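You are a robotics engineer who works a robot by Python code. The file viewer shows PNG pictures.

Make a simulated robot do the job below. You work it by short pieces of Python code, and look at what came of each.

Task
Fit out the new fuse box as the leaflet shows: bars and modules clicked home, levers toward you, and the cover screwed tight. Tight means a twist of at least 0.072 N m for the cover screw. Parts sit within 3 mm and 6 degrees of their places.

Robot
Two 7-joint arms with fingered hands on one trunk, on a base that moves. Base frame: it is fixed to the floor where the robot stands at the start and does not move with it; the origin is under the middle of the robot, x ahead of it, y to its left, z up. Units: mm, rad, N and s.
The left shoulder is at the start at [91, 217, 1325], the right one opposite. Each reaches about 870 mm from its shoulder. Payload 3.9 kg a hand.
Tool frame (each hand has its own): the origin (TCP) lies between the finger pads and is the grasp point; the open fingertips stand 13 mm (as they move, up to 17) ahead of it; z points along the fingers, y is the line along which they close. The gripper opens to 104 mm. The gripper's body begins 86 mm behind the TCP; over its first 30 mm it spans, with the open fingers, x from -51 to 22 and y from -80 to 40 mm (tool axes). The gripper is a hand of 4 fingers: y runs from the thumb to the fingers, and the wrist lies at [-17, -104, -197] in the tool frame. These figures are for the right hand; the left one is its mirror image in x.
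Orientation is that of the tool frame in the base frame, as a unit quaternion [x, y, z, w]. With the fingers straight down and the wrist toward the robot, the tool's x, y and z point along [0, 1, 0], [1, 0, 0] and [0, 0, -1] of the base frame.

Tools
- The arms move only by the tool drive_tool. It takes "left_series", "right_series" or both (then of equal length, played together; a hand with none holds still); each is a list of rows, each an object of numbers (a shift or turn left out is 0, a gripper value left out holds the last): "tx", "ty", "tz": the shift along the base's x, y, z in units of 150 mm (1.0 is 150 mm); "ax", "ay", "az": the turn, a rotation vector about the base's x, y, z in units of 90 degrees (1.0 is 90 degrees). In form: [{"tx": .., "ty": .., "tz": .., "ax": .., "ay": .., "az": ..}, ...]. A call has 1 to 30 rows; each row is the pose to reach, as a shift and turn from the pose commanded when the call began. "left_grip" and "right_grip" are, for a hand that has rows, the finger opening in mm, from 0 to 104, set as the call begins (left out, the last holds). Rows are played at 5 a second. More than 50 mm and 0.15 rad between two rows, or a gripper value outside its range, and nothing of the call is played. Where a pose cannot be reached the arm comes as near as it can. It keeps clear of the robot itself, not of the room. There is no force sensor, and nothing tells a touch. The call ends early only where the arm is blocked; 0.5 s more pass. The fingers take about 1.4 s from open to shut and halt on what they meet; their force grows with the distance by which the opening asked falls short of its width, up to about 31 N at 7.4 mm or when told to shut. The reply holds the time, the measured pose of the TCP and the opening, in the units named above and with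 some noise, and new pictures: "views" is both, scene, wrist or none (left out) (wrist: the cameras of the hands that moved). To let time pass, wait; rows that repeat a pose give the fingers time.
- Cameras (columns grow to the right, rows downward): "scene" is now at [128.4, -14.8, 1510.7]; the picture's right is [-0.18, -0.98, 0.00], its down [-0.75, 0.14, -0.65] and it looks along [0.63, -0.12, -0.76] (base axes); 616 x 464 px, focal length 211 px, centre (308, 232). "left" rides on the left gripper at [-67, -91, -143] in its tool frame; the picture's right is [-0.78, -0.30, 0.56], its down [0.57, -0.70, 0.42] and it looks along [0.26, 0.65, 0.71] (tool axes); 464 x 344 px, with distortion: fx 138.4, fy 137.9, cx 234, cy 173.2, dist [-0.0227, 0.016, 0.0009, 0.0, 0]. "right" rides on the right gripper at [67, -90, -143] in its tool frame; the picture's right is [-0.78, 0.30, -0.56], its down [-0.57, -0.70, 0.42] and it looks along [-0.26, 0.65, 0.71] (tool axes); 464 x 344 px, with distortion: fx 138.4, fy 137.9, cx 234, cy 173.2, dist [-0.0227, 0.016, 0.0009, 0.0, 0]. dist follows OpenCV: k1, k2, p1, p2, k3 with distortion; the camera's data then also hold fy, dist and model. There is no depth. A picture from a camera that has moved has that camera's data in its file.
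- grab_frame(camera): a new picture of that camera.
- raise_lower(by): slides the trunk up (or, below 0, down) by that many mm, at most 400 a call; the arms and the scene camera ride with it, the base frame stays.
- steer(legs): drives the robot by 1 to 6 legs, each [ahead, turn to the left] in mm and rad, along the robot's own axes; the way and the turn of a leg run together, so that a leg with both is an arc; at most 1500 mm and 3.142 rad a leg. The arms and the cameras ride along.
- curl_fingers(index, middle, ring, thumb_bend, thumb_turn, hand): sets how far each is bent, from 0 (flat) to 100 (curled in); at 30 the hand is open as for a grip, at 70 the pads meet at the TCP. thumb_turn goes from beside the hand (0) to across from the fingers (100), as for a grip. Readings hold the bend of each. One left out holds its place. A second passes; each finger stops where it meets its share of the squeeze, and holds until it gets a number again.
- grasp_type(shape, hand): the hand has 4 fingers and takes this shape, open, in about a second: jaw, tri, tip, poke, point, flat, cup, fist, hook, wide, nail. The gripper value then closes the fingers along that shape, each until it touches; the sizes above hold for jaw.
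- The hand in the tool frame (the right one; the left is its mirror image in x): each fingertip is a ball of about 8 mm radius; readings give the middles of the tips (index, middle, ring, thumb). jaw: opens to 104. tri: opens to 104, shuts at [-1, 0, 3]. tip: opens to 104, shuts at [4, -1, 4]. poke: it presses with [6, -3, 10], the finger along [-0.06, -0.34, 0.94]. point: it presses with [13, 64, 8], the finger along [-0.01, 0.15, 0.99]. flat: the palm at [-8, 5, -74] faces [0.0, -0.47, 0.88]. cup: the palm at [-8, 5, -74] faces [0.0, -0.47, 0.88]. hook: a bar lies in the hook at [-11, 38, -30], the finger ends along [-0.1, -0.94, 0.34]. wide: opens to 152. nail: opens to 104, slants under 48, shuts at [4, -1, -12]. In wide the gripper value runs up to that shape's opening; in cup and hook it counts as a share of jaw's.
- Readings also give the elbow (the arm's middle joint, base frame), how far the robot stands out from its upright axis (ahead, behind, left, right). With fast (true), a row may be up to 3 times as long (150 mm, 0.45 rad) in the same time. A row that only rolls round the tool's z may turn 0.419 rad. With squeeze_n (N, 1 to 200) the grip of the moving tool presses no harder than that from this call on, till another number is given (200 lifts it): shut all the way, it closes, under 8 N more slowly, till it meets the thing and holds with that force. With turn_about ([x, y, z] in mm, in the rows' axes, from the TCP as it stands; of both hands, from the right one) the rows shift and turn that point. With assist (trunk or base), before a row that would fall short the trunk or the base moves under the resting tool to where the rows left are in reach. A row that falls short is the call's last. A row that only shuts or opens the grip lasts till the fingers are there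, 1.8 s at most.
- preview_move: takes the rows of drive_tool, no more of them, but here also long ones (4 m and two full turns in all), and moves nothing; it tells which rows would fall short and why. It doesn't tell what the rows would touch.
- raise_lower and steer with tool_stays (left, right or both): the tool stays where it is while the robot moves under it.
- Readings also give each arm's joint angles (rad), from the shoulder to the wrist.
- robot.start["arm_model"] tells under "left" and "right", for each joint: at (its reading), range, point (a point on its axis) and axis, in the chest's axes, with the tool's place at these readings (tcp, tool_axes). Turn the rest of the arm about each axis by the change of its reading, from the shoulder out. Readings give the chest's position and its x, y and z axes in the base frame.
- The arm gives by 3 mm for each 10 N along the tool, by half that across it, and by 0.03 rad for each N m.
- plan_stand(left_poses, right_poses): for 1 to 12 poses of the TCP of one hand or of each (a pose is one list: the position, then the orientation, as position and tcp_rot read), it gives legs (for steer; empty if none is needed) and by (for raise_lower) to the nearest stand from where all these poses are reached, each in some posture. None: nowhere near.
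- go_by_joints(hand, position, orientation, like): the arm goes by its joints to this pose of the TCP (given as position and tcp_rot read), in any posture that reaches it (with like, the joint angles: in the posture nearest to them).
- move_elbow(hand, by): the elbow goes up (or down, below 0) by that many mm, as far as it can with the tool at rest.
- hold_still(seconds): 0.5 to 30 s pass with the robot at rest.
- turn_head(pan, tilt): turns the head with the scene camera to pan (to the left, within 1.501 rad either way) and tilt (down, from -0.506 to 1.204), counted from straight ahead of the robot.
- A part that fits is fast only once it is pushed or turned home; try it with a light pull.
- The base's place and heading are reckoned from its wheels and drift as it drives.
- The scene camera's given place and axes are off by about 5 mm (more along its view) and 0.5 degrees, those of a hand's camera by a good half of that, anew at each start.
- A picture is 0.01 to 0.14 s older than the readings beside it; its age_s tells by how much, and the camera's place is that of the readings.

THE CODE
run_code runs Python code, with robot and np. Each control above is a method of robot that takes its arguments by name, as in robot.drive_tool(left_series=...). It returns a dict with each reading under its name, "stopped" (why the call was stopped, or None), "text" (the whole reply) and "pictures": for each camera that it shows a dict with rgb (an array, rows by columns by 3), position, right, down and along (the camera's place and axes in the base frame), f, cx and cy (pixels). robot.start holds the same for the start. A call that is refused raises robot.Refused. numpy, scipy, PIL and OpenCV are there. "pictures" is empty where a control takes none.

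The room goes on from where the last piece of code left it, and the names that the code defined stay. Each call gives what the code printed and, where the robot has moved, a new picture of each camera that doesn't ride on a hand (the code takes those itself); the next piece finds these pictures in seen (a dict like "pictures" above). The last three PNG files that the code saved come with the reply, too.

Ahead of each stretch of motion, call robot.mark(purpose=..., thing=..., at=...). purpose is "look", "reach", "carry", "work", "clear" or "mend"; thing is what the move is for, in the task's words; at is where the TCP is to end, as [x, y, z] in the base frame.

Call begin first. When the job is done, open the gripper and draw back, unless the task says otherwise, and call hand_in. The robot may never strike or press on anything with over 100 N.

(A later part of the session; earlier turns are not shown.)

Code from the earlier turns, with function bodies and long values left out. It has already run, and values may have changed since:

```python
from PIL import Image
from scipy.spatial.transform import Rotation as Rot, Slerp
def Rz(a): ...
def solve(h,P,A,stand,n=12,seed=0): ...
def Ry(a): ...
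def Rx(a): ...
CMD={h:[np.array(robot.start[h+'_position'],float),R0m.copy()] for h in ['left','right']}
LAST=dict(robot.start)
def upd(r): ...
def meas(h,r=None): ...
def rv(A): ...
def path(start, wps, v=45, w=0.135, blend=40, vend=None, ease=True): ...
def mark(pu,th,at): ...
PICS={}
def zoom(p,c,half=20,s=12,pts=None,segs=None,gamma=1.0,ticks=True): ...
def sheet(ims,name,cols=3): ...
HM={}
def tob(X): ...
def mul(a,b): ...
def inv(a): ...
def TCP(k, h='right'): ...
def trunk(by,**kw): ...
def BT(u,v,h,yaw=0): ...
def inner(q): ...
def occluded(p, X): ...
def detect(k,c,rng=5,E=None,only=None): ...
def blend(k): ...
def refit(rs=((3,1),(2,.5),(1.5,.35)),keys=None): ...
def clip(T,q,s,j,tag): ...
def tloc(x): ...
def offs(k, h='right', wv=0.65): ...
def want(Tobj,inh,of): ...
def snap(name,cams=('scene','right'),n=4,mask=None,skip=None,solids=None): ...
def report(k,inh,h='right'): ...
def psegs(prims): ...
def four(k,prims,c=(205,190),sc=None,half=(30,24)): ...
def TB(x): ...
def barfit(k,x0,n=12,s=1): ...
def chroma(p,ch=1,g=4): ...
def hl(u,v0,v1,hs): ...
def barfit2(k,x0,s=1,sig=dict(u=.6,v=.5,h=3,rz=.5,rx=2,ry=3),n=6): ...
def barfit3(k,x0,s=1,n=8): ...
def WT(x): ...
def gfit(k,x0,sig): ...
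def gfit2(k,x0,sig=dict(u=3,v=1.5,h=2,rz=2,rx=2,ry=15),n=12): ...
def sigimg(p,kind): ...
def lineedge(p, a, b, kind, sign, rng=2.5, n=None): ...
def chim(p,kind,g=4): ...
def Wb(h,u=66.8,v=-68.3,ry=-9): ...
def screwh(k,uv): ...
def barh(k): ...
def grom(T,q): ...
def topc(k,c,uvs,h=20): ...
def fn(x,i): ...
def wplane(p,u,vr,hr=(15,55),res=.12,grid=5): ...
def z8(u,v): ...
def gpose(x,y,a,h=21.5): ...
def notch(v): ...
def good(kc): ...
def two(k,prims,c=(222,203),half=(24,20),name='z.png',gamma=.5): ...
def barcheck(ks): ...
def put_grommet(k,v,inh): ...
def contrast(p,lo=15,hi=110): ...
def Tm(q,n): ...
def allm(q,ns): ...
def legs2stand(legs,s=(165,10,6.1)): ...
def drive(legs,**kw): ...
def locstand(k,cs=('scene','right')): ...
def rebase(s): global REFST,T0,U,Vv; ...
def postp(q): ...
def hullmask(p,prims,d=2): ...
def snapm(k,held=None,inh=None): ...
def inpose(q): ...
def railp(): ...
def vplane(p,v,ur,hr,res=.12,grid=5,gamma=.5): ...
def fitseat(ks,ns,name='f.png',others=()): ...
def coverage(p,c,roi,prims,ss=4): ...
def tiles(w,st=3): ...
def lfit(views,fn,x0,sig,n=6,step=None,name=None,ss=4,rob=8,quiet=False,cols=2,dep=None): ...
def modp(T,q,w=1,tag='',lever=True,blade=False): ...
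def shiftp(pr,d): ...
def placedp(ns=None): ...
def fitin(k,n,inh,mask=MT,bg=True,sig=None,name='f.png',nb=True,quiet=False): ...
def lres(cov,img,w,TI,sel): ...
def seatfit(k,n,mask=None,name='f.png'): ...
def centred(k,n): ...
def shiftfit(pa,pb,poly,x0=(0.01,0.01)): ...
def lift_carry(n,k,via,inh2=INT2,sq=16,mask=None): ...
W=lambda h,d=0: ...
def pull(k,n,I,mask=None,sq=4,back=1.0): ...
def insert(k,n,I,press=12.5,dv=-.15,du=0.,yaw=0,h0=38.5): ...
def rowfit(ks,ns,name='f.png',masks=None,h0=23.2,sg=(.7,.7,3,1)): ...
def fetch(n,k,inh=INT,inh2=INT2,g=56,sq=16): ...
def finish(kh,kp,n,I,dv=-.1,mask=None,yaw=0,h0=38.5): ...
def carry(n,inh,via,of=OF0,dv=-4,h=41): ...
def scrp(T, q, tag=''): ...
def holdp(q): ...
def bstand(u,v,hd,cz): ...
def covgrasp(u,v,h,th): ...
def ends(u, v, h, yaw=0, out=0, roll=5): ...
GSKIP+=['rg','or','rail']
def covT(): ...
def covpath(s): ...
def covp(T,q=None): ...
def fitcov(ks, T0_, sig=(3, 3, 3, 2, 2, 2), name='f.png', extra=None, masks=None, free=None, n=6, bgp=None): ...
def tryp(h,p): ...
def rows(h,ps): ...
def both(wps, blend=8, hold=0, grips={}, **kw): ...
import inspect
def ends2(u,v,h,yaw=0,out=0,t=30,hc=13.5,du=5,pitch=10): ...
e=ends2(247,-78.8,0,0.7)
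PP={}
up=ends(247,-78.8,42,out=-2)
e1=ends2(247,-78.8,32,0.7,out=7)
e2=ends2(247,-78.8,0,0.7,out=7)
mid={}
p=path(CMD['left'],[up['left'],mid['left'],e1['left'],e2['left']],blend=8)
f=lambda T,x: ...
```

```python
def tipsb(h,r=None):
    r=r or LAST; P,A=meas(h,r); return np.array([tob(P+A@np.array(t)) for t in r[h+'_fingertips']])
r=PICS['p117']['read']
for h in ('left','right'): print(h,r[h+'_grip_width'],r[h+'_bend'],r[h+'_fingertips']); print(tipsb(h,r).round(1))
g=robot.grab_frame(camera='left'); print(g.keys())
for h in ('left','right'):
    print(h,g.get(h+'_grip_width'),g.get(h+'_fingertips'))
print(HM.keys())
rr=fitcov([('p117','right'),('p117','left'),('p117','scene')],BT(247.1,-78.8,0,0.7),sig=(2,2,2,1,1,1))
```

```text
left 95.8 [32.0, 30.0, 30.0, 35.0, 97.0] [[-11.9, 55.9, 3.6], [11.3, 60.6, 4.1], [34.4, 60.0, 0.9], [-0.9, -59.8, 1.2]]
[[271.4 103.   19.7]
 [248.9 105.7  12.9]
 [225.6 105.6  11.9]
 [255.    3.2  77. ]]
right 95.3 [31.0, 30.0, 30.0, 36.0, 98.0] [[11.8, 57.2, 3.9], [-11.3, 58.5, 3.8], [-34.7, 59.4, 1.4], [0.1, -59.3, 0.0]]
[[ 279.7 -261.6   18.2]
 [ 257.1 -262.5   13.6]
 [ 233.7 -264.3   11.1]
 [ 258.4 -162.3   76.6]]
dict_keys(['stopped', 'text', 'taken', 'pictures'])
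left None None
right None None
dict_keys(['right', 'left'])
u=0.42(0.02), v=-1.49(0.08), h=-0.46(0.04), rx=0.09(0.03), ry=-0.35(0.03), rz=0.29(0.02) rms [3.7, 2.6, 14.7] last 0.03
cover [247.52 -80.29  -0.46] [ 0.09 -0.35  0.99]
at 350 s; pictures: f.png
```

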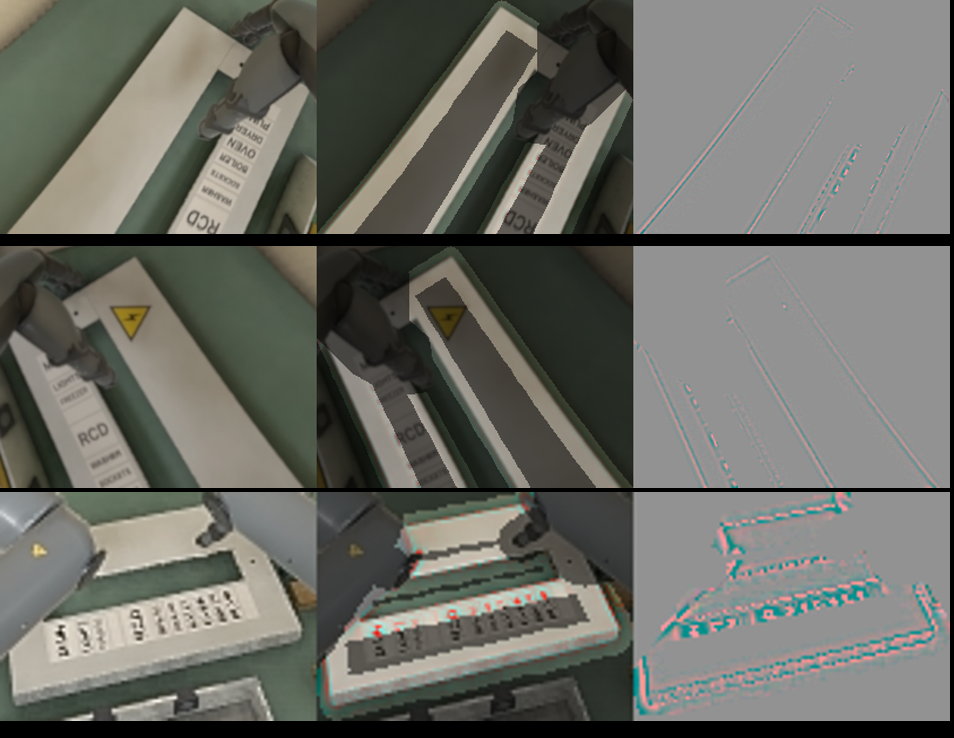

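```python
upd(robot.hold_still(seconds=0.5))
for h in ('left','right'): print(h,LAST[h+'_grip_width'],LAST[h+'_bend'],LAST[h+'_fingertips']); print(tipsb(h).round(1)); print('err',tob(meas(h)[0])-tob(CMD[h][0]))
print(LAST['chest position'],LAST['time_s'])
snap('p118',cams=('scene','right','left'),skip=GSKIP)
a=PICS['p117'];b=PICS['p118']
sheet([Image.fromarray(np.clip(128+3*(a[c]['rgb'].astype(int)-b[c]['rgb']),0,255).astype(np.uint8)) for c in ('left','right','scene')],'a.png',cols=3)
```

```text
left 95.8 [31.0, 30.0, 30.0, 36.0, 97.0] [[-12.0, 56.9, 2.7], [11.3, 60.6, 4.1], [34.4, 60.0, 0.9], [-0.9, -59.8, 1.2]]
[[271.6 104.4  20.1]
 [249.1 105.8  13. ]
 [225.8 105.9  12. ]
 [254.8   3.3  77.1]]
err [-1.8  -2.87 -1.8 ]
right 95.3 [31.0, 30.0, 30.0, 36.0, 98.0] [[11.8, 57.2, 3.9], [-11.3, 58.5, 3.8], [-34.7, 59.4, 1.4], [0.1, -59.3, 0.0]]
[[ 279.6 -261.8   18.4]
 [ 256.9 -262.8   13.9]
 [ 233.6 -264.5   11.4]
 [ 258.3 -162.4   76.7]]
err [ 0.32 -4.48 -2.59]
[167.1, -80.6, 1386.3] 352.1
at 355 s; pictures: scene, a.png
```

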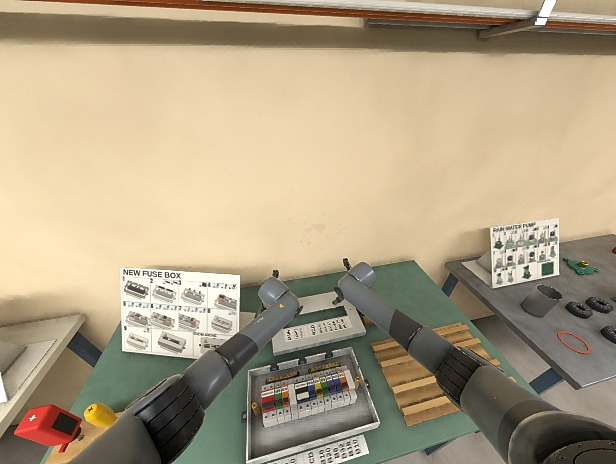

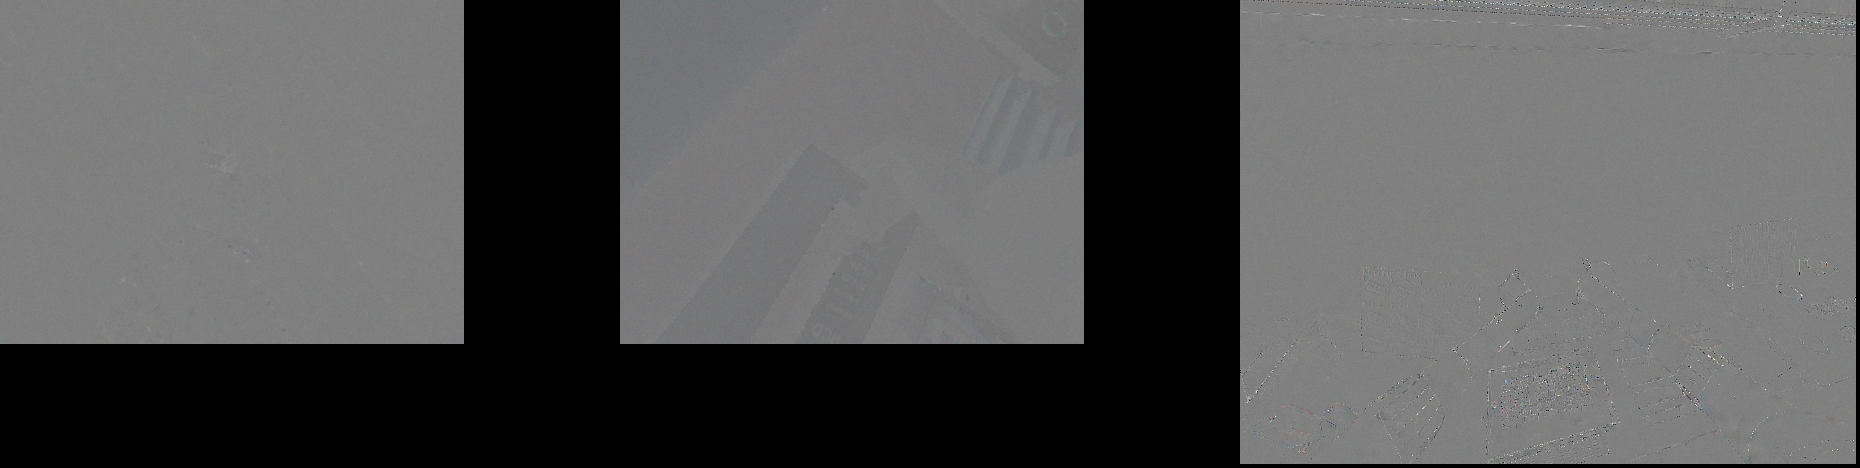

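```python
cu,cv,cy=247.2,-79.3,0.7
OFH={'left':np.array([-1.0,-2.9,-1.9]),'right':np.array([0.8,-4.3,-2.6])}
mark('reach','cover',ends2(cu,cv,0,cy,out=-7)['right'][0])
both([(ends2(cu,cv,0,cy,out=-7),5)],hold=1)
for h in ('left','right'): print(h,LAST[h+'_grip_width'],LAST[h+'_bend'],LAST[h+'_fingertips']); print(tipsb(h).round(1))
snap('p119',cams=('scene','right','left'),skip=GSKIP)
```

```text
left t 356.8 pos [800.3 -35.4 887.2] err [-0.35 -0.64 -2.24] roterr [0.48 0.03 0.28] grip 96.7 q [0.922, -0.038, -1.073, 0.688, 0.616, -1.248, 2.532] elb [445.2, 110.0, 1216.1]
right t 356.8 pos [ 829.  -280.4  888.7] err [ 0.17 -7.13 -1.44] roterr [-0.66 -0.13  0.57] grip 96.8 q [0.456, 0.532, -0.536, 1.216, 0.494, -1.307, 2.04] elb [446.1, -385.9, 1171.3]
left dev [ 0.9   2.18 -0.34] [[-12.5, 59.5, 1.3], [-0.9, -59.8, 1.2]]
right dev [-0.94 -2.74  1.16] [[11.9, 59.2, 2.4], [-0.6, -60.3, 0.8]]
left 96.7 [29.0, 29.0, 29.0, 36.0, 97.0] [[-12.5, 59.5, 1.3], [10.9, 62.1, 2.7], [35.2, 60.9, -0.6], [-0.9, -59.8, 1.2]]
[[274.   95.9  19.7]
 [251.4  96.3  13.2]
 [226.8  95.6  12.4]
 [257.6  -8.9  75.6]]
right 96.8 [29.0, 29.0, 29.0, 36.0, 98.0] [[11.9, 59.2, 2.4], [-10.6, 61.6, 2.5], [-35.5, 61.4, 0.9], [-0.6, -60.3, 0.8]]
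[[ 276.7 -253.4   20.5]
 [ 254.8 -255.2   15.3]
 [ 230.  -255.5   12.4]
 [ 255.  -149.7   77.3]]
at 358 s; pictures: scene
```

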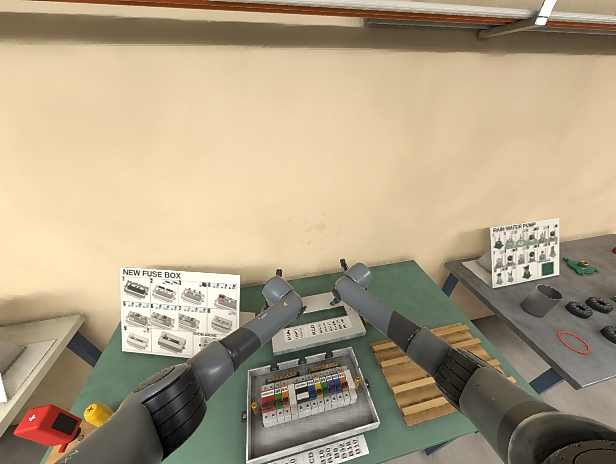

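```python
OUT=-8.5
mark('carry','cover',ends2(0,0,70,0,out=OUT)['right'][0])
both([(ends2(cu,cv,0.5,cy,out=OUT),3),(ends2(cu,cv,9,cy,out=OUT),4)],blend=1)
for h in ('left','right'): print(h,LAST[h+'_grip_width'],LAST[h+'_bend']); print(tipsb(h).round(1))
snap('p120',cams=('scene','right','left'),skip=GSKIP+['cov','win'])
rr=fitcov([('p120','right'),('p120','left')],BT(cu,cv,5,cy),sig=(3,3,8,2,2,2))
```

```text
left t 359.2 pos [799.8 -32.7 894.4] err [-1.04  3.55 -4.04] roterr [0.73 0.06 0.3 ] grip 94.1 q [0.935, 0.007, -1.126, 0.756, 0.667, -1.271, 2.566] elb [449.3, 122.6, 1221.0]
right t 359.2 pos [ 829.1 -281.2  895.2] err [ 0.46 -9.42 -3.94] roterr [-0.79  0.04  0.36] grip 93.5 q [0.454, 0.541, -0.529, 1.243, 0.494, -1.335, 2.047] elb [443.7, -388.8, 1168.8]
left dev [ 0.68  6.42 -2.14] [[-11.5, 58.8, 2.3], [-0.9, -59.8, 1.2]]
right dev [-0.91 -5.05 -1.34] [[12.2, 57.8, 2.9], [0.0, -60.4, 1.4]]
left 94.1 [31.0, 29.0, 29.0, 36.0, 97.0]
[[273.   97.6  26.5]
 [250.8  97.3  19.4]
 [227.4  97.9  18.1]
 [257.4  -6.2  82.6]]
right 93.5 [33.0, 30.0, 30.0, 36.0, 98.0]
[[ 276.7 -252.8   27.3]
 [ 254.9 -253.7   21.3]
 [ 229.7 -254.3   20.1]
 [ 256.  -150.1   83.3]]
u=0.92(0.02), v=1.51(0.13), h=1.60(0.07), rx=0.75(0.05), ry=-3.76(0.05), rz=-0.15(0.02) rms [2.4, 2.2] last 0.03
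cover [248.12 -77.79   6.6 ] [ 0.73 -3.76  0.55]
at 360 s; pictures: scene, f.png
```

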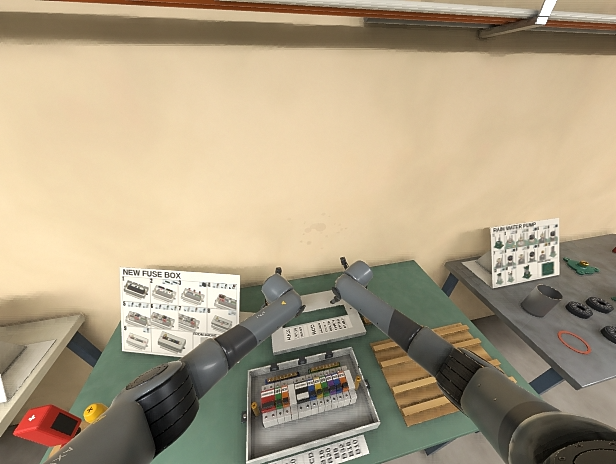

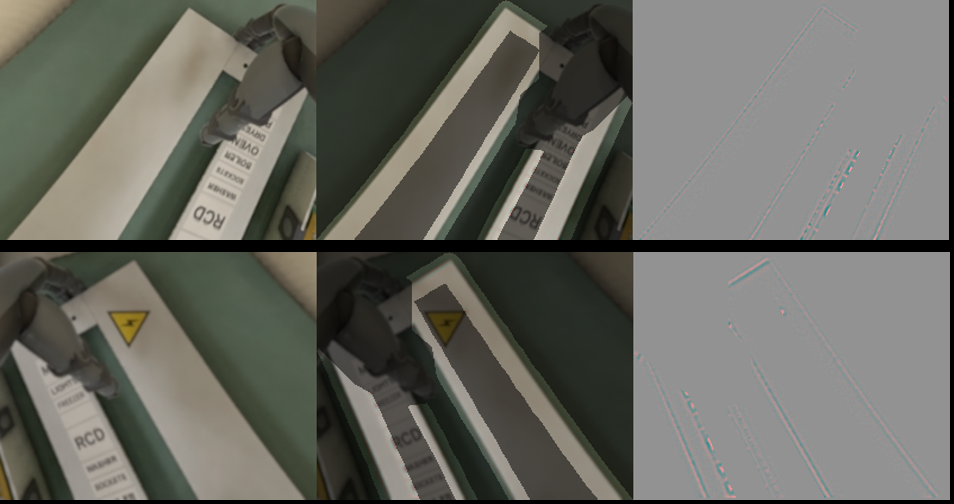

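```python
ims=[]
for k in ('p118','p119','p120'):
    ims+= [zoom(PICS[k]['left'],(222,178),half=40,s=8,gamma=0.6,ticks=False),zoom(PICS[k]['right'],(246,178),half=40,s=8,gamma=0.6,ticks=False)]
sheet([ims[i] for i in (0,2,4,1,3,5)],'a.png',cols=3)
for k in ('p118','p119','p120'):
    for h in ('left','right'): print(k,h,PICS[k]['read'][h+'_fingertips'],PICS[k]['read'][h+'_bend'])
print(robot.start['text'][:3000])
```

```text
p118 left [[-12.0, 56.9, 2.7], [11.3, 60.6, 4.1], [34.4, 60.0, 0.9], [-0.9, -59.8, 1.2]] [31.0, 30.0, 30.0, 36.0, 97.0]
p118 right [[11.8, 57.2, 3.9], [-11.3, 58.5, 3.8], [-34.7, 59.4, 1.4], [0.1, -59.3, 0.0]] [31.0, 30.0, 30.0, 36.0, 98.0]
p119 left [[-12.5, 59.5, 1.3], [10.9, 62.1, 2.7], [35.2, 60.9, -0.6], [-0.9, -59.8, 1.2]] [29.0, 29.0, 29.0, 36.0, 97.0]
p119 right [[11.9, 59.2, 2.4], [-10.6, 61.6, 2.5], [-35.5, 61.4, 0.9], [-0.6, -60.3, 0.8]] [29.0, 29.0, 29.0, 36.0, 98.0]
p120 left [[-11.5, 58.8, 2.3], [11.5, 61.0, 4.6], [34.8, 61.2, 1.3], [-0.9, -59.8, 1.2]] [31.0, 29.0, 29.0, 36.0, 97.0]
p120 right [[12.2, 57.8, 2.9], [-10.3, 59.9, 4.2], [-35.3, 59.2, 1.0], [0.0, -60.4, 1.4]] [33.0, 30.0, 30.0, 36.0, 98.0]
time_s: 0.0
left_position: [627.2, 2.6, 1195.9]
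left_tcp_rot: [0.707, 0.707, 0.0, 0.0]
left_grip_width: 103.8
left_shape: jaw
left_bend: [30.0, 30.0, 30.0, 30.0, 98.0]
left_fingertips: [[-11.6, 58.8, 3.5], [11.0, 60.2, 4.1], [34.5, 59.7, -0.5], [0.0, -59.2, 1.3]]
left_joint angles: [1.578, 0.794, -1.176, 1.457, -1.984, 1.365, -2.121]
left_elbow: [359.5, 321.6, 1371.5]
right_position: [360.6, -433.4, 1107.0]
right_tcp_rot: [0.707, 0.707, -0.001, 0.001]
right_grip_width: 103.5
right_shape: jaw
right_bend: [30.0, 30.0, 30.0, 30.0, 98.0]
right_fingertips: [[11.9, 59.9, 3.3], [-10.8, 59.8, 4.3], [-35.7, 58.5, -0.1], [0.6, -60.6, 1.3]]
right_joint angles: [-0.002, 0.232, 0.7, 2.51, 0.625, -2.011, -0.204]
right_elbow: [90.3, -308.4, 1026.1]
trunk travel left (down, up): [-758.0, 182.0]
robot x, y, heading: [3.1, -1.4, 0.0]
stands out: [704.0, 235.0, 389.0, 491.0]
chest position: [0.3, 0.3, 1306.6]
chest axes: [[1.0, 0.0, -0.0002], [0.0, 1.0, 0.0001], [0.0002, -0.0001, 1.0]]
head pan, tilt: [-0.185, 0.869]
at 360 s; pictures: a.png
```

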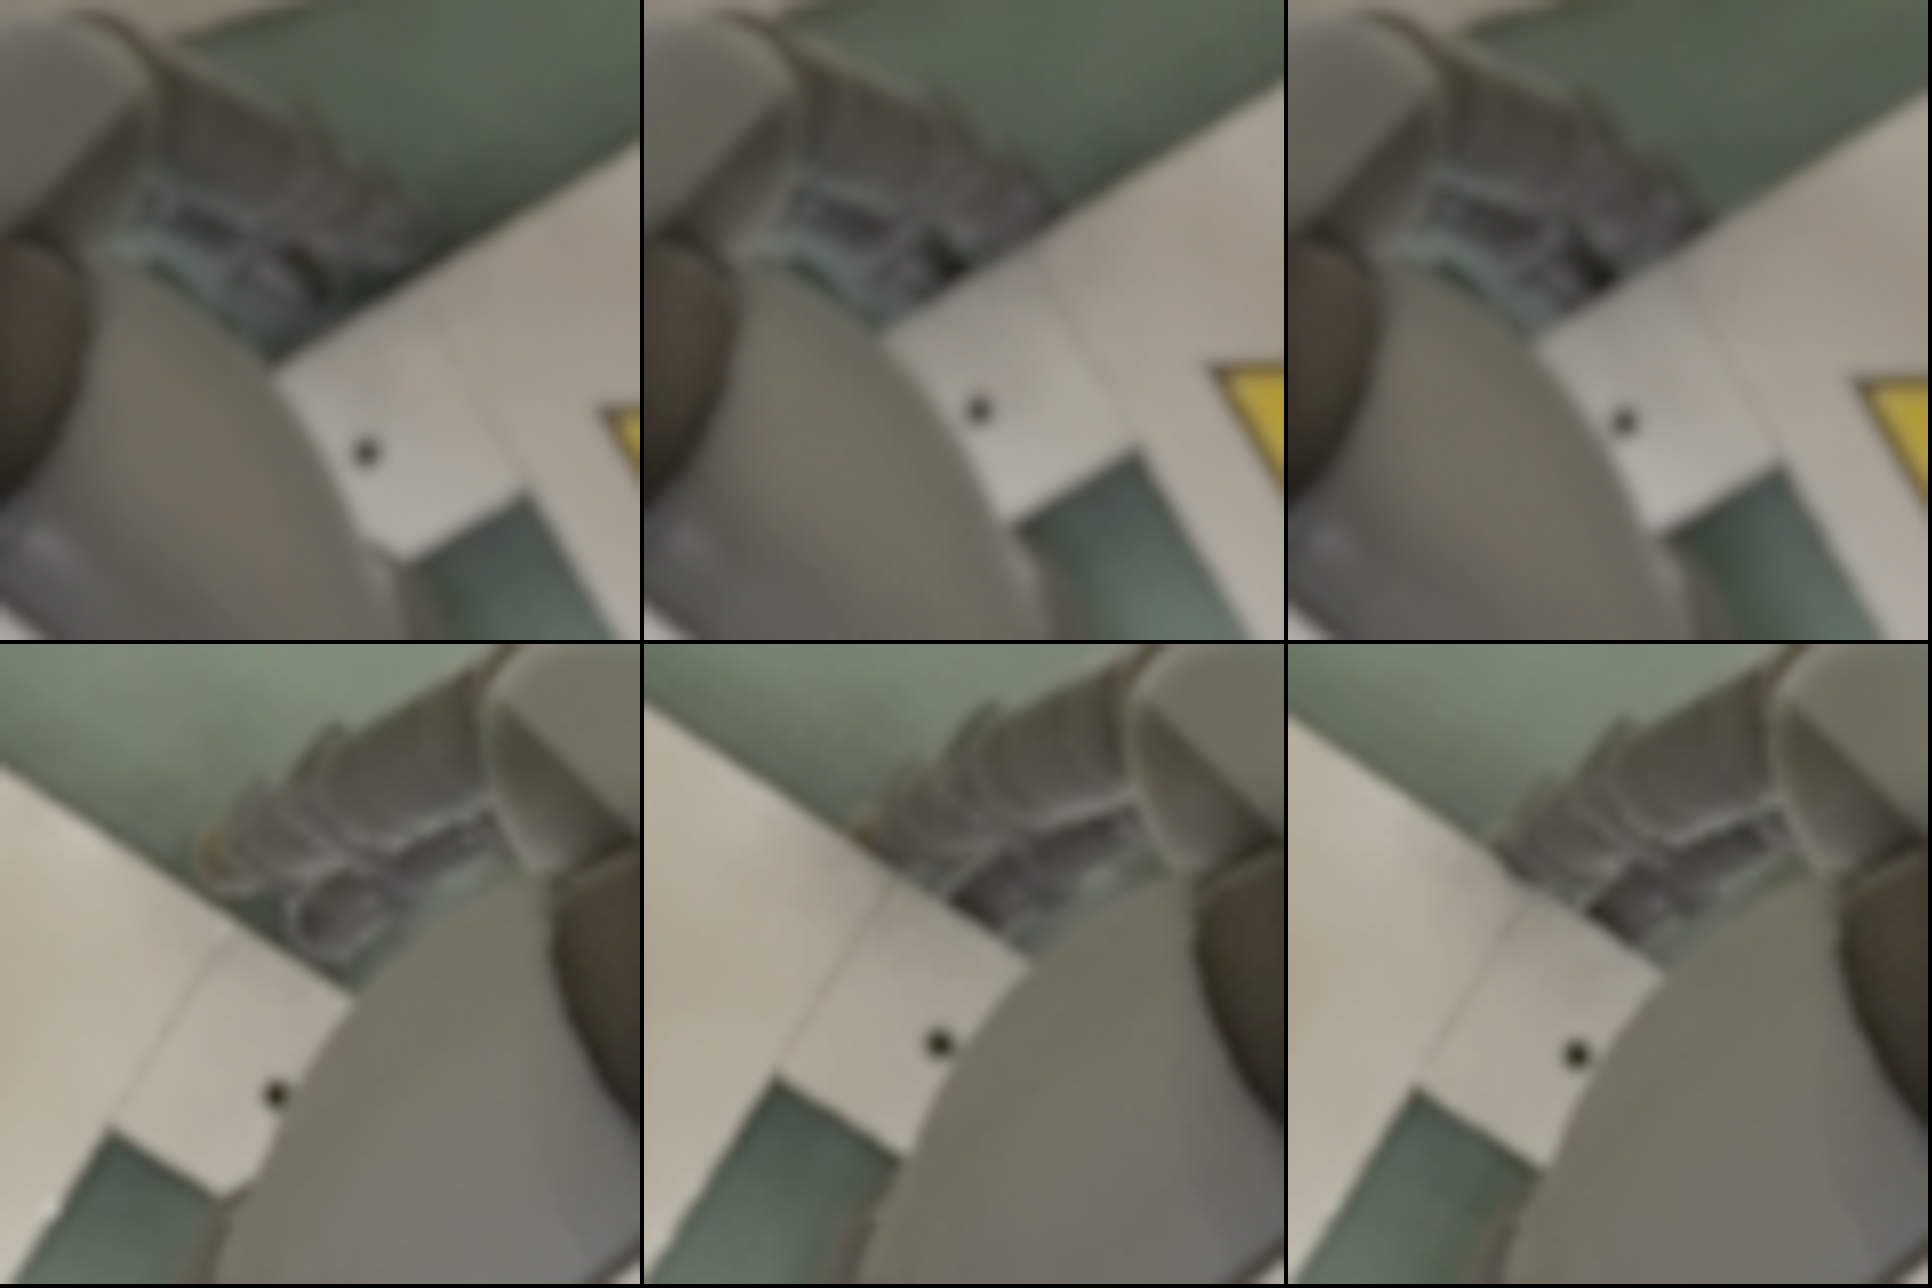

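```python
upd(robot.hold_still(seconds=1.0))
for h in ('left','right'): print(h,LAST[h+'_grip_width'],LAST[h+'_bend'],LAST[h+'_fingertips']); print(tipsb(h).round(1)); print('dev',tob(meas(h)[0])-tob(CMD[h][0]+OFH[h]),np.degrees(rv(meas(h)[1]@CMD[h][1].T)))
snap('p121',cams=('scene','right','left'),skip=GSKIP+['cov','win'])
HM0=HM.copy()
print(HM)
for k in ('p118','p119','p120','p121'):
    for h in ('left','right'):
        T=TCP(k,h); print(k,h,'cam-derived dev',(tob(T[0])-tob(PICS[k]['cmd'][h][0]+OFH[h])).round(1),np.degrees(rv(T[1]@PICS[k]['cmd'][h][1].T)).round(2))
rr=fitcov([('p121','right'),('p121','left')],BT(cu,cv,5,cy),sig=(3,3,8,2,2,2))
```

```text
left 93.7 [33.0, 30.0, 30.0, 36.0, 97.0] [[-12.1, 56.1, 3.0], [11.0, 60.3, 4.4], [34.3, 60.7, -0.1], [-0.9, -59.8, 1.2]]
[[274.   97.4  27. ]
 [251.7  99.1  19.8]
 [228.  100.4  19.4]
 [258.5  -3.8  82.5]]
dev [ 1.46  8.85 -2.34] [0.67 0.13 0.63]
right 94.1 [32.0, 30.0, 30.0, 36.0, 98.0] [[11.8, 57.2, 3.3], [-10.3, 59.9, 4.2], [-35.8, 59.9, 1.3], [0.0, -60.4, 1.4]]
[[ 275.2 -253.    28.6]
 [ 253.8 -254.5   22.7]
 [ 228.2 -255.5   20.9]
 [ 255.4 -150.7   84.4]]
dev [-1.8  -5.75 -0.14] [-0.99  0.08  0.13]
{'right': array([[0, 0, 0, ..., 0, 0, 0],
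       [0, 0, 0, ..., 0, 0, 0],
       [0, 0, 0, ..., 0, 0, 0],
       ...,
       [0, 0, 0, ..., 1, 1, 1],
       [0, 0, 0, ..., 1, 1, 1],
       [0, 0, 0, ..., 1, 1, 1]], shape=(344, 464), dtype=uint8), 'left': array([[0, 0, 0, ..., 0, 0, 0],
       [0, 0, 0, ..., 0, 0, 0],
       [0, 0, 0, ..., 0, 0, 0],
       ...,
       [1, 1, 1, ..., 0, 0, 0],
       [1, 1, 1, ..., 0, 0, 0],
       [1, 1, 1, ..., 0, 0, 0]], shape=(344, 464), dtype=uint8)}
p118 left cam-derived dev [-0.6 -0.5  0.7] [-0.06 -0.06  0.03]
p118 right cam-derived dev [-0.8  0.1  0.2] [-0.21  0.02  0.63]
p119 left cam-derived dev [ 0.   3.2 -0.7] [0.49 0.09 0.3 ]
p119 right cam-derived dev [-1.8 -3.2  0.6] [-0.6  -0.07  0.55]
p120 left cam-derived dev [ 1.1  6.9 -1.6] [0.8  0.09 0.48]
p120 right cam-derived dev [-2.  -5.3 -1.2] [-0.88  0.04  0.25]
p121 left cam-derived dev [ 0.9  7.8 -1.9] [0.72 0.16 0.72]
p121 right cam-derived dev [-2.5 -5.6 -0.4] [-1.    0.08  0.1 ]
u=0.53(0.02), v=0.43(0.12), h=1.46(0.06), rx=0.40(0.05), ry=-3.81(0.04), rz=-0.20(0.02) rms [2.3, 1.8] last 0.03
cover [247.73 -78.87   6.46] [ 0.38 -3.82  0.5 ]
at 367 s; pictures: scene, f.png
```

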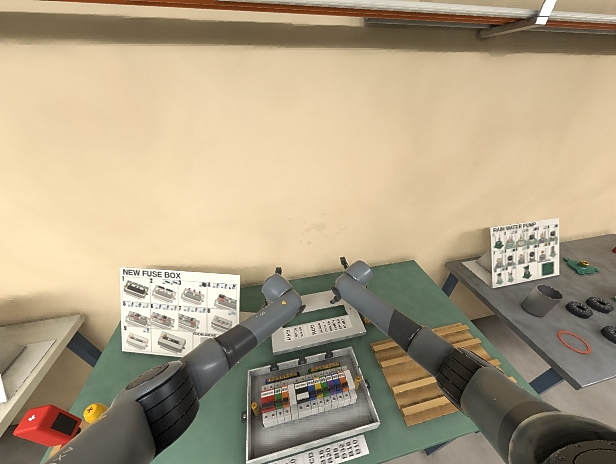

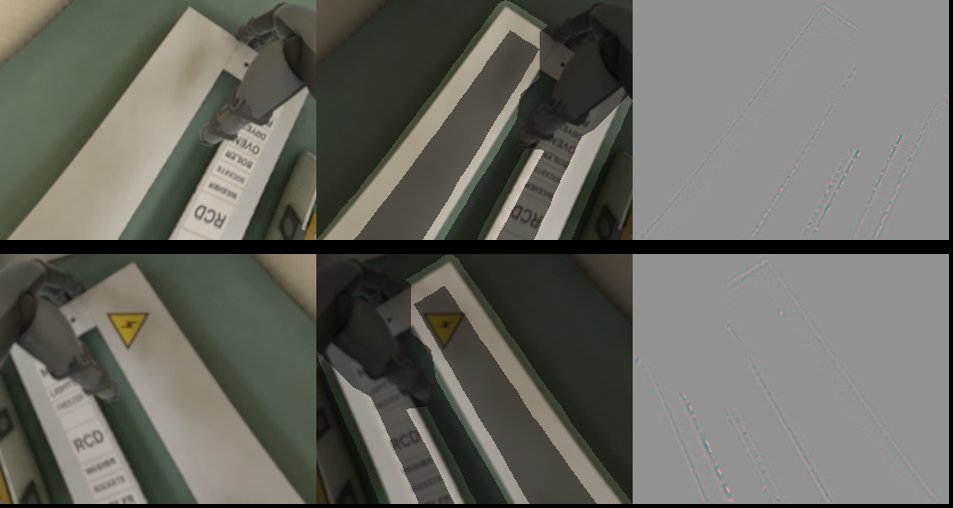

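```python
mark('mend','cover',meas('right')[0])
for h in ('left','right'):
    r=robot.curl_fingers(index=30,middle=32,ring=33,hand=h); upd(r); print(r['stopped'])
def stat():
    for h in ('left','right'): print(h,LAST[h+'_grip_width'],LAST[h+'_bend'],LAST[h+'_fingertips'][:3]); print(tipsb(h).round(1)[:3].tolist()); print('dev',(tob(meas(h)[0])-tob(CMD[h][0]+OFH[h])).round(1),np.degrees(rv(meas(h)[1]@CMD[h][1].T)).round(2))
stat()
snap('p122',cams=('scene','right','left'),skip=GSKIP+['cov','win'])
rr=fitcov([('p122','right'),('p122','left')],BT(cu,cv,5,cy),sig=(3,3,8,2,4,2))
```

```text
None
None
left 106.3 [29.0, 31.0, 32.0, 36.0, 97.0] [[-11.6, 59.8, 2.1], [10.8, 57.6, 5.3], [35.5, 56.3, 1.4]]
[[274.3, 101.1, 26.0], [252.8, 96.7, 20.4], [227.7, 96.3, 20.0]]
dev [ 1.8  8.9 -2.5] [0.97 0.12 0.07]
right 105.4 [30.0, 32.0, 33.0, 36.0, 98.0] [[11.7, 58.6, 3.4], [-11.1, 57.0, 4.1], [-32.9, 55.9, 1.1]]
[[277.2, -254.5, 28.0], [254.7, -252.6, 24.2], [232.7, -253.0, 23.6]]
dev [-0.4 -6.1 -0.2] [-1.3   0.01  0.79]
u=0.58(0.02), v=-1.60(0.12), h=0.09(0.06), rx=0.62(0.04), ry=1.49(0.04), rz=-0.09(0.02) rms [3.0, 2.4] last 0.01
cover [247.78 -80.9    5.09] [0.63 1.49 0.61]
at 371 s; pictures: scene, f.png
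```

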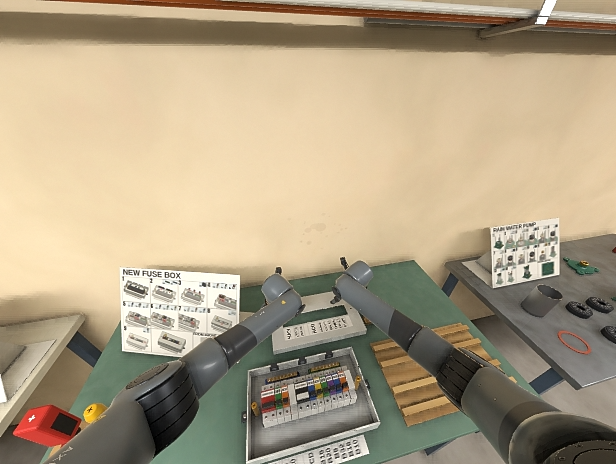

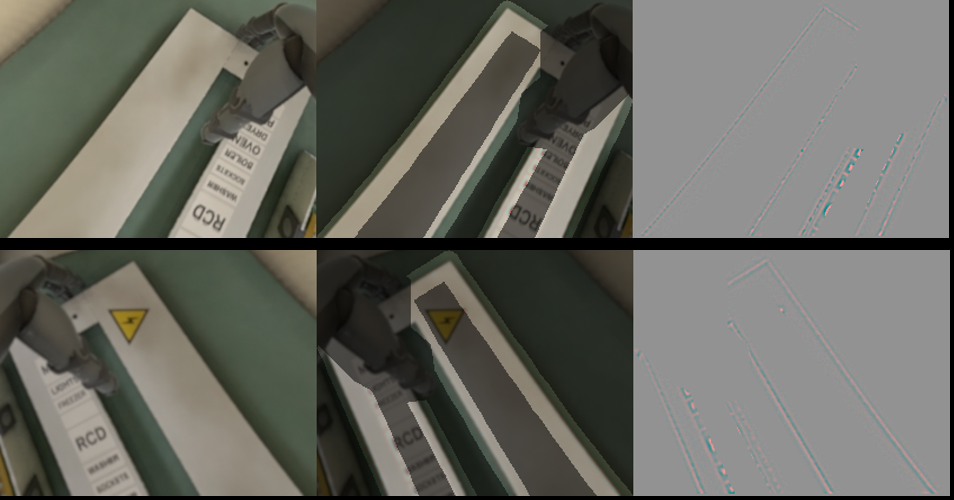

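```python
def inhands(k,T):
    for h in ('left','right'):
        Th=TCP(k,h); rd=PICS[k]['read']
        t=np.array([T[1].T@(Th[0]+Th[1]@np.array(x)-T[0]) for x in rd[h+'_fingertips'][:3]])
        print(h,'tips in cover frame',t.round(1).tolist())
inhands('p122',rr[0])
mark('carry','cover',ends2(0,0,70,0,out=OUT)['right'][0])
both([(ends2(cu,cv,32,cy,out=OUT),8)])
stat()
snap('p123',cams=('scene','right','left'),skip=GSKIP+['cov','win'])
rr=fitcov([('p123','right'),('p123','left')],BT(cu,cv-1,28,cy),sig=(3,3,8,2,4,2),n=8)
inhands('p123',rr[0])
```

```text
left tips in cover frame [[27.1, 181.5, 20.2], [5.7, 177.2, 14.1], [-19.4, 177.1, 13.2]]
right tips in cover frame [[26.1, -174.1, 24.7], [3.7, -172.0, 20.3], [-18.3, -172.2, 19.1]]
left t 372.1 pos [800.2 -30.9 917.1] err [-0.64  5.35 -4.34] roterr [1.07 0.61 0.07] grip 105.1 q [0.932, 0.054, -1.093, 0.866, 0.656, -1.354, 2.571] elb [452.4, 134.7, 1219.5]
right t 372.1 pos [ 829.5 -282.8  919.3] err [  0.86 -11.02  -2.84] roterr [-1.01 -0.12  0.43] grip 105.4 q [0.445, 0.564, -0.503, 1.318, 0.497, -1.4, 2.047] elb [442.2, -398.6, 1174.1]
left dev [ 1.28  8.16 -2.44] [[-11.6, 59.8, 2.1], [-0.9, -59.8, 1.2]]
right dev [-0.69 -6.68 -0.24] [[11.7, 58.6, 3.4], [0.0, -60.4, 1.4]]
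left 105.1 [31.0, 32.0, 33.0, 35.0, 97.0] [[-11.6, 59.8, 2.1], [11.8, 57.5, 4.9], [33.9, 55.1, 0.2]]
[[273.6, 100.5, 49.1], [250.9, 96.1, 43.9], [228.3, 95.2, 45.4]]
dev [ 1.3  8.2 -2.4] [1.07 0.61 0.07]
right 105.4 [29.0, 30.0, 32.0, 36.0, 98.0] [[11.7, 58.6, 3.4], [-11.0, 59.4, 4.6], [-35.4, 58.3, -1.1]]
[[276.7, -255.0, 50.8], [254.6, -254.9, 45.4], [229.6, -256.4, 46.6]]
dev [-0.7 -6.7 -0.2] [-1.01 -0.12  0.43]
u=1.78(0.03), v=2.83(0.13), h=1.19(0.07), rx=1.23(0.05), ry=-0.83(0.05), rz=-0.14(0.02) rms [2.9, 3.0] last 0.04
cover [248.98 -77.47  29.19] [ 1.23 -0.83  0.56]
left tips in cover frame [[26.1, 177.5, 15.9], [3.3, 173.2, 11.1], [-19.3, 172.6, 13.0]]
right tips in cover frame [[25.6, -175.9, 25.0], [3.4, -175.6, 20.0], [-21.6, -176.9, 21.6]]
at 373 s; pictures: scene, f.png
```

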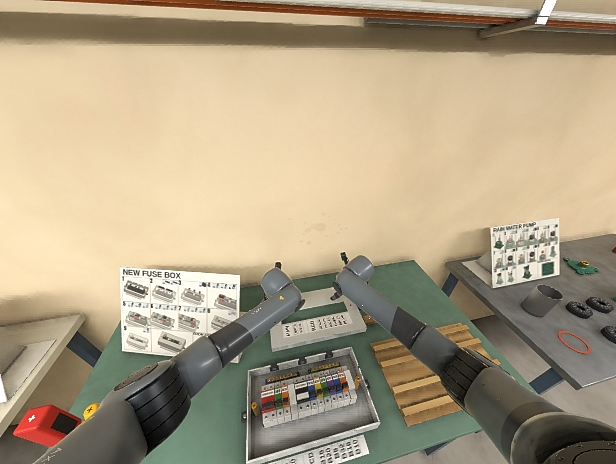

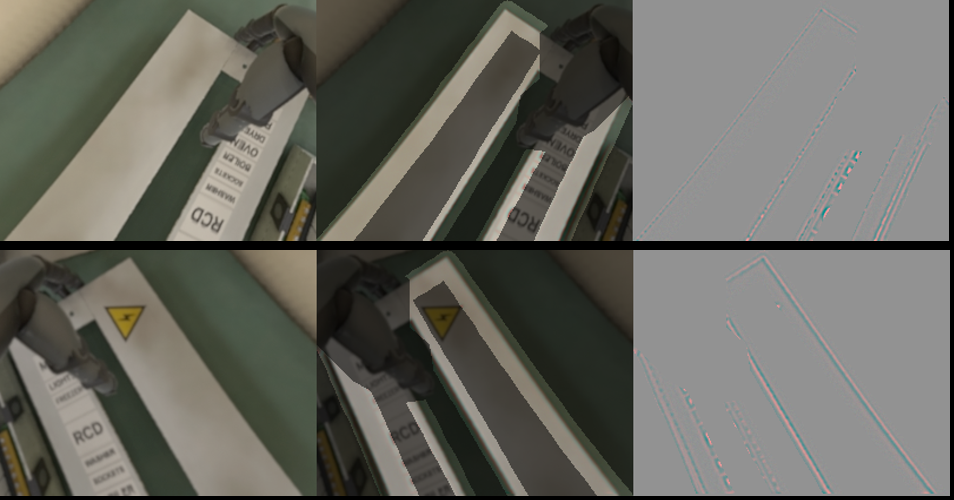

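```python
def setrel(T):
    global COVREL
    COVREL={h:mul(inv(T),(CMD[h][0]+OFH[h],CMD[h][1])) for h in ('left','right')}
def covat(u,v,h,yaw=0,rx=0,ry=0,out=0):
    P,A=BT(u,v,h,yaw); A=A@Rx(rx)@Ry(ry)
    return {k:mul((P,A),(COVREL[k][0]+np.array([0,out if k=='left' else -out,0]),COVREL[k][1])) for k in COVREL}
P,A=BT(248.5,-78.5,29,0.56); setrel((P,A@Rx(1.0)@Ry(-0.5)))
wp=[covat(240,-76,70,0.5),covat(205,-66,108,0.4),covat(25,-5,108),covat(0,0,98),covat(0,0,76)]
for h in ('left','right'): tryp(h,path(CMD[h],[w[h] for w in wp],blend=10))
both([(w,v) for w,v in zip(wp,(14,20,28,16,10))],blend=14)
stat()
snap('p124',cams=('scene','right','left'),skip=GSKIP+['cov','win'])
sheet([Image.fromarray(PICS['p124'][c]['rgb']).resize((928,688)) for c in ('left','right')]+[zoom(PICS['p124']['scene'],(310,385),half=90,s=5,ticks=False)],'a.png',cols=2)
```

```text
8 every row is in reach
9 every row is in reach
left t 376.7 pos [547.3  12.2 964.1] err [ 0.69 -2.7  -2.17] roterr [-0.2   0.29  0.  ] grip 100.2 q [0.34, 0.613, -1.133, 2.164, 0.377, -1.756, 2.892] elb [296.1, 304.7, 1154.6]
right t 376.7 pos [ 571.6 -225.6  969. ] err [-0.53 -4.73 -2.13] roterr [-0.2   0.09  0.53] grip 104.7 q [-0.204, 0.684, -0.588, 2.316, 0.209, -1.709, 2.403] elb [260.0, -467.3, 1148.9]
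left dev [ 1.71  0.01 -0.27] [[-12.1, 54.8, 3.7], [-0.9, -59.8, 1.2]]
right dev [-1.37 -0.28  0.47] [[11.7, 58.6, 3.4], [0.0, -60.4, 1.4]]
left 100.2 [33.0, 32.0, 33.0, 35.0, 97.0] [[-12.1, 54.8, 3.7], [10.5, 57.1, 4.2], [33.9, 55.1, 0.2]]
[[28.0, 165.1, 95.2], [5.9, 166.0, 90.0], [-17.9, 165.3, 90.7]]
dev [ 1.7  0.  -0.3] [-0.2   0.29  0.  ]
right 104.7 [30.0, 32.0, 33.0, 36.0, 98.0] [[11.7, 58.6, 3.4], [-11.9, 58.2, 3.6], [-34.2, 56.1, 0.8]]
[[26.1, -169.6, 100.5], [2.9, -168.7, 96.6], [-19.7, -167.7, 96.4]]
dev [-1.4 -0.3  0.5] [-0.2   0.09  0.53]
at 377 s; pictures: scene, a.png
```

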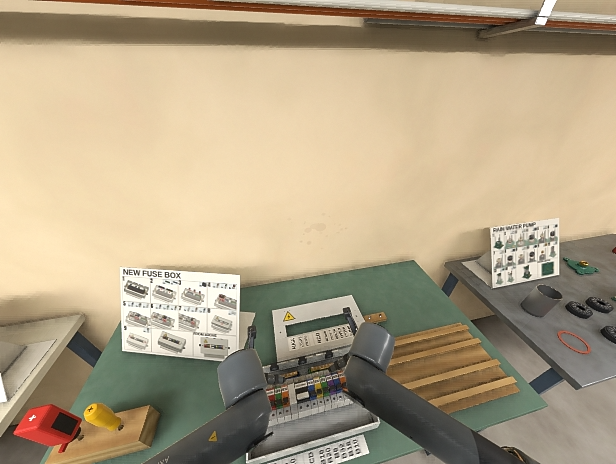

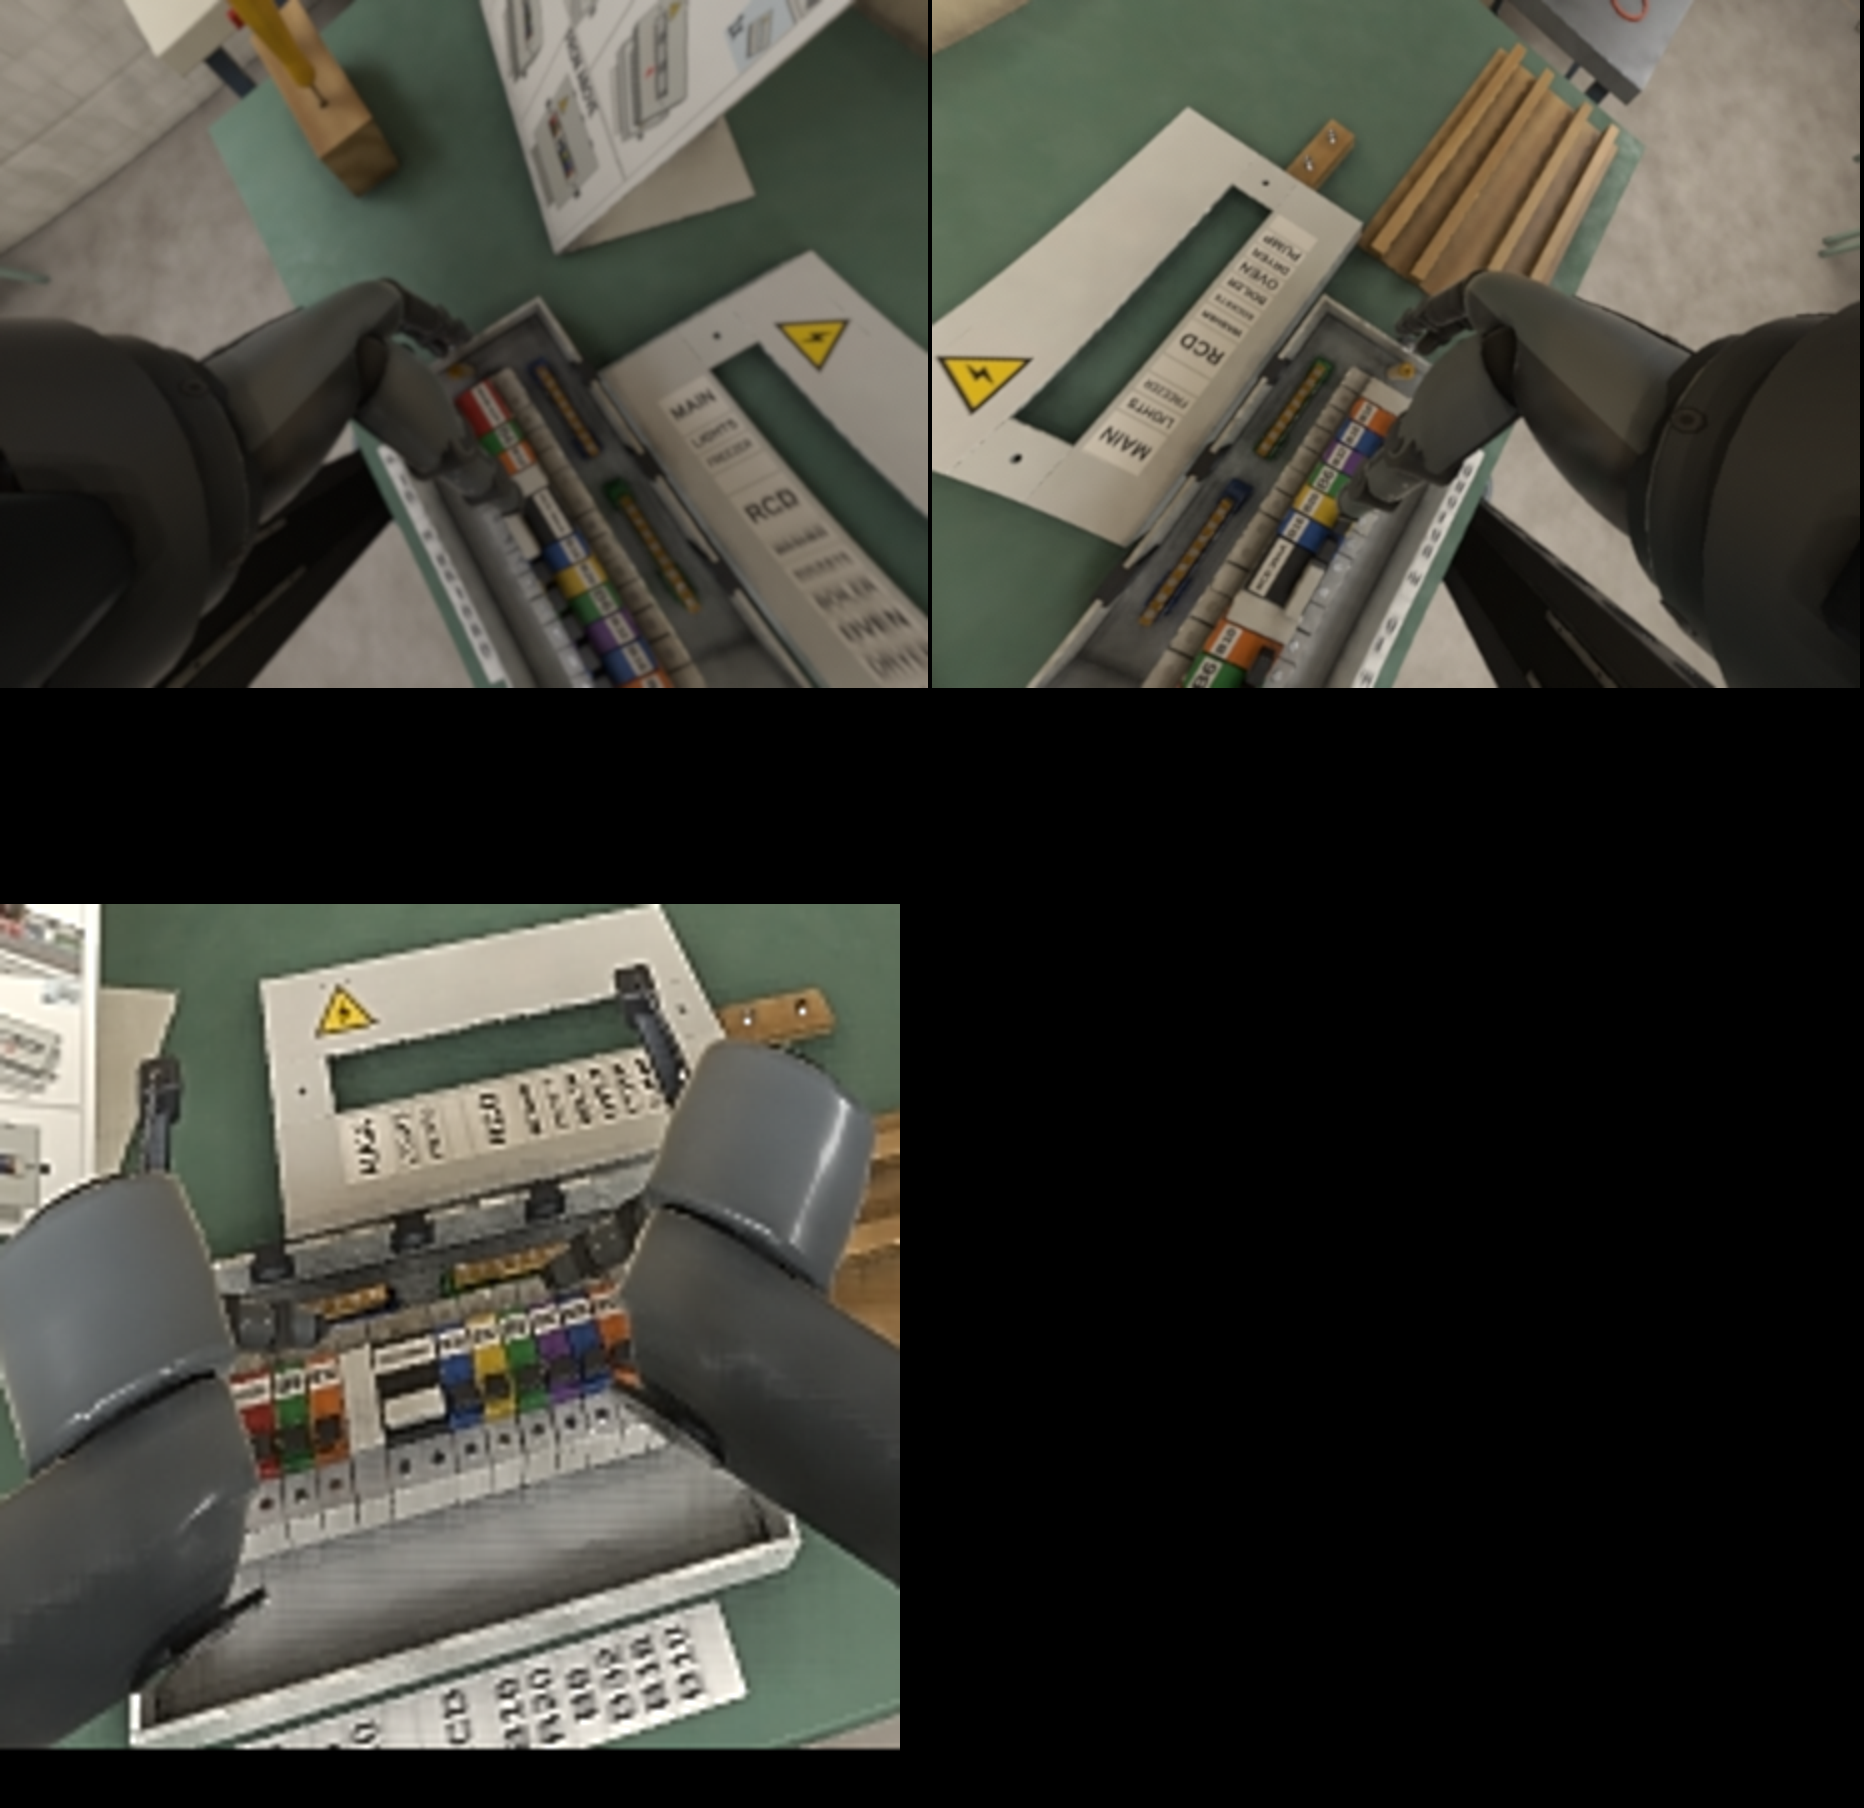

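```python
rr=fitcov([('p124','right'),('p124','left')],BT(210,-70,0,0),sig=(15,15,2,2,2,6),n=14)
# re-create the two paths that were played
st={h:PICS['p123']['cmd'][h] for h in ('left','right')}
ps={h:path(st[h],[(w[h][0]-OFH[h],w[h][1],v) for w,v in zip(wp,(14,20,28,16,10))],blend=14) for h in st}
print({h:len(ps[h]) for h in ps})
for a,b in zip(ps['left'],ps['right']): print(tob(a[0]).round(1),(tob(a[0])-tob(b[0])).round(1))
```

```text
u=-3.29(0.07), v=-3.42(0.18), h=9.50(0.11), rx=-1.65(0.05), ry=2.28(0.04), rz=-0.46(0.04) rms [6.4, 3.5] last 0.62
cover [206.71 -73.42   9.5 ] [-1.65  2.28 -0.46]
{'left': 17, 'right': 18}
[257.6  43.8  90.6] [ -1.5 237.3  -0. ]
[254.8  44.9 104.2] [ -1.9 237.4   0.6]
[251.8  46.2 117.9] [ -2.3 237.6   0.6]
[241.   49.4 132.1] [ -6.9 238.8   1.6]
[227.8  53.1 146.4] [ -7.4 239.    2.3]
[212.3  57.9 158.1] [-10.4 240.2   0.4]
[186.4  66.6 158.6] [-15.1 242.1  -4.9]
[160.   75.6 158.6] [-16.4 242.6  -4.9]
[135.   84.1 158.6] [-16.3 242.7  -4.9]
[108.7  93.1 158.6] [-17.6 243.2  -4.9]
[ 82.3 102.  158.6] [-18.9 243.7  -4.9]
[ 56.  111.  158.6] [-18.8 243.8  -4.9]
[ 33.3 118.1 156.9] [-16.4 242.4  -6.6]
[ 19.  121.  151.2] [-11.1 239.6  -9.7]
[ 12.5 122.3 143.1] [ -4.  238.1 -12.4]
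[ 12.5 122.3 133.1] [  1.  237.1 -13.9]
[ 12.5 122.3 126.6] [  1.  237.1 -10.9]
at 377 s; pictures: f.png
```

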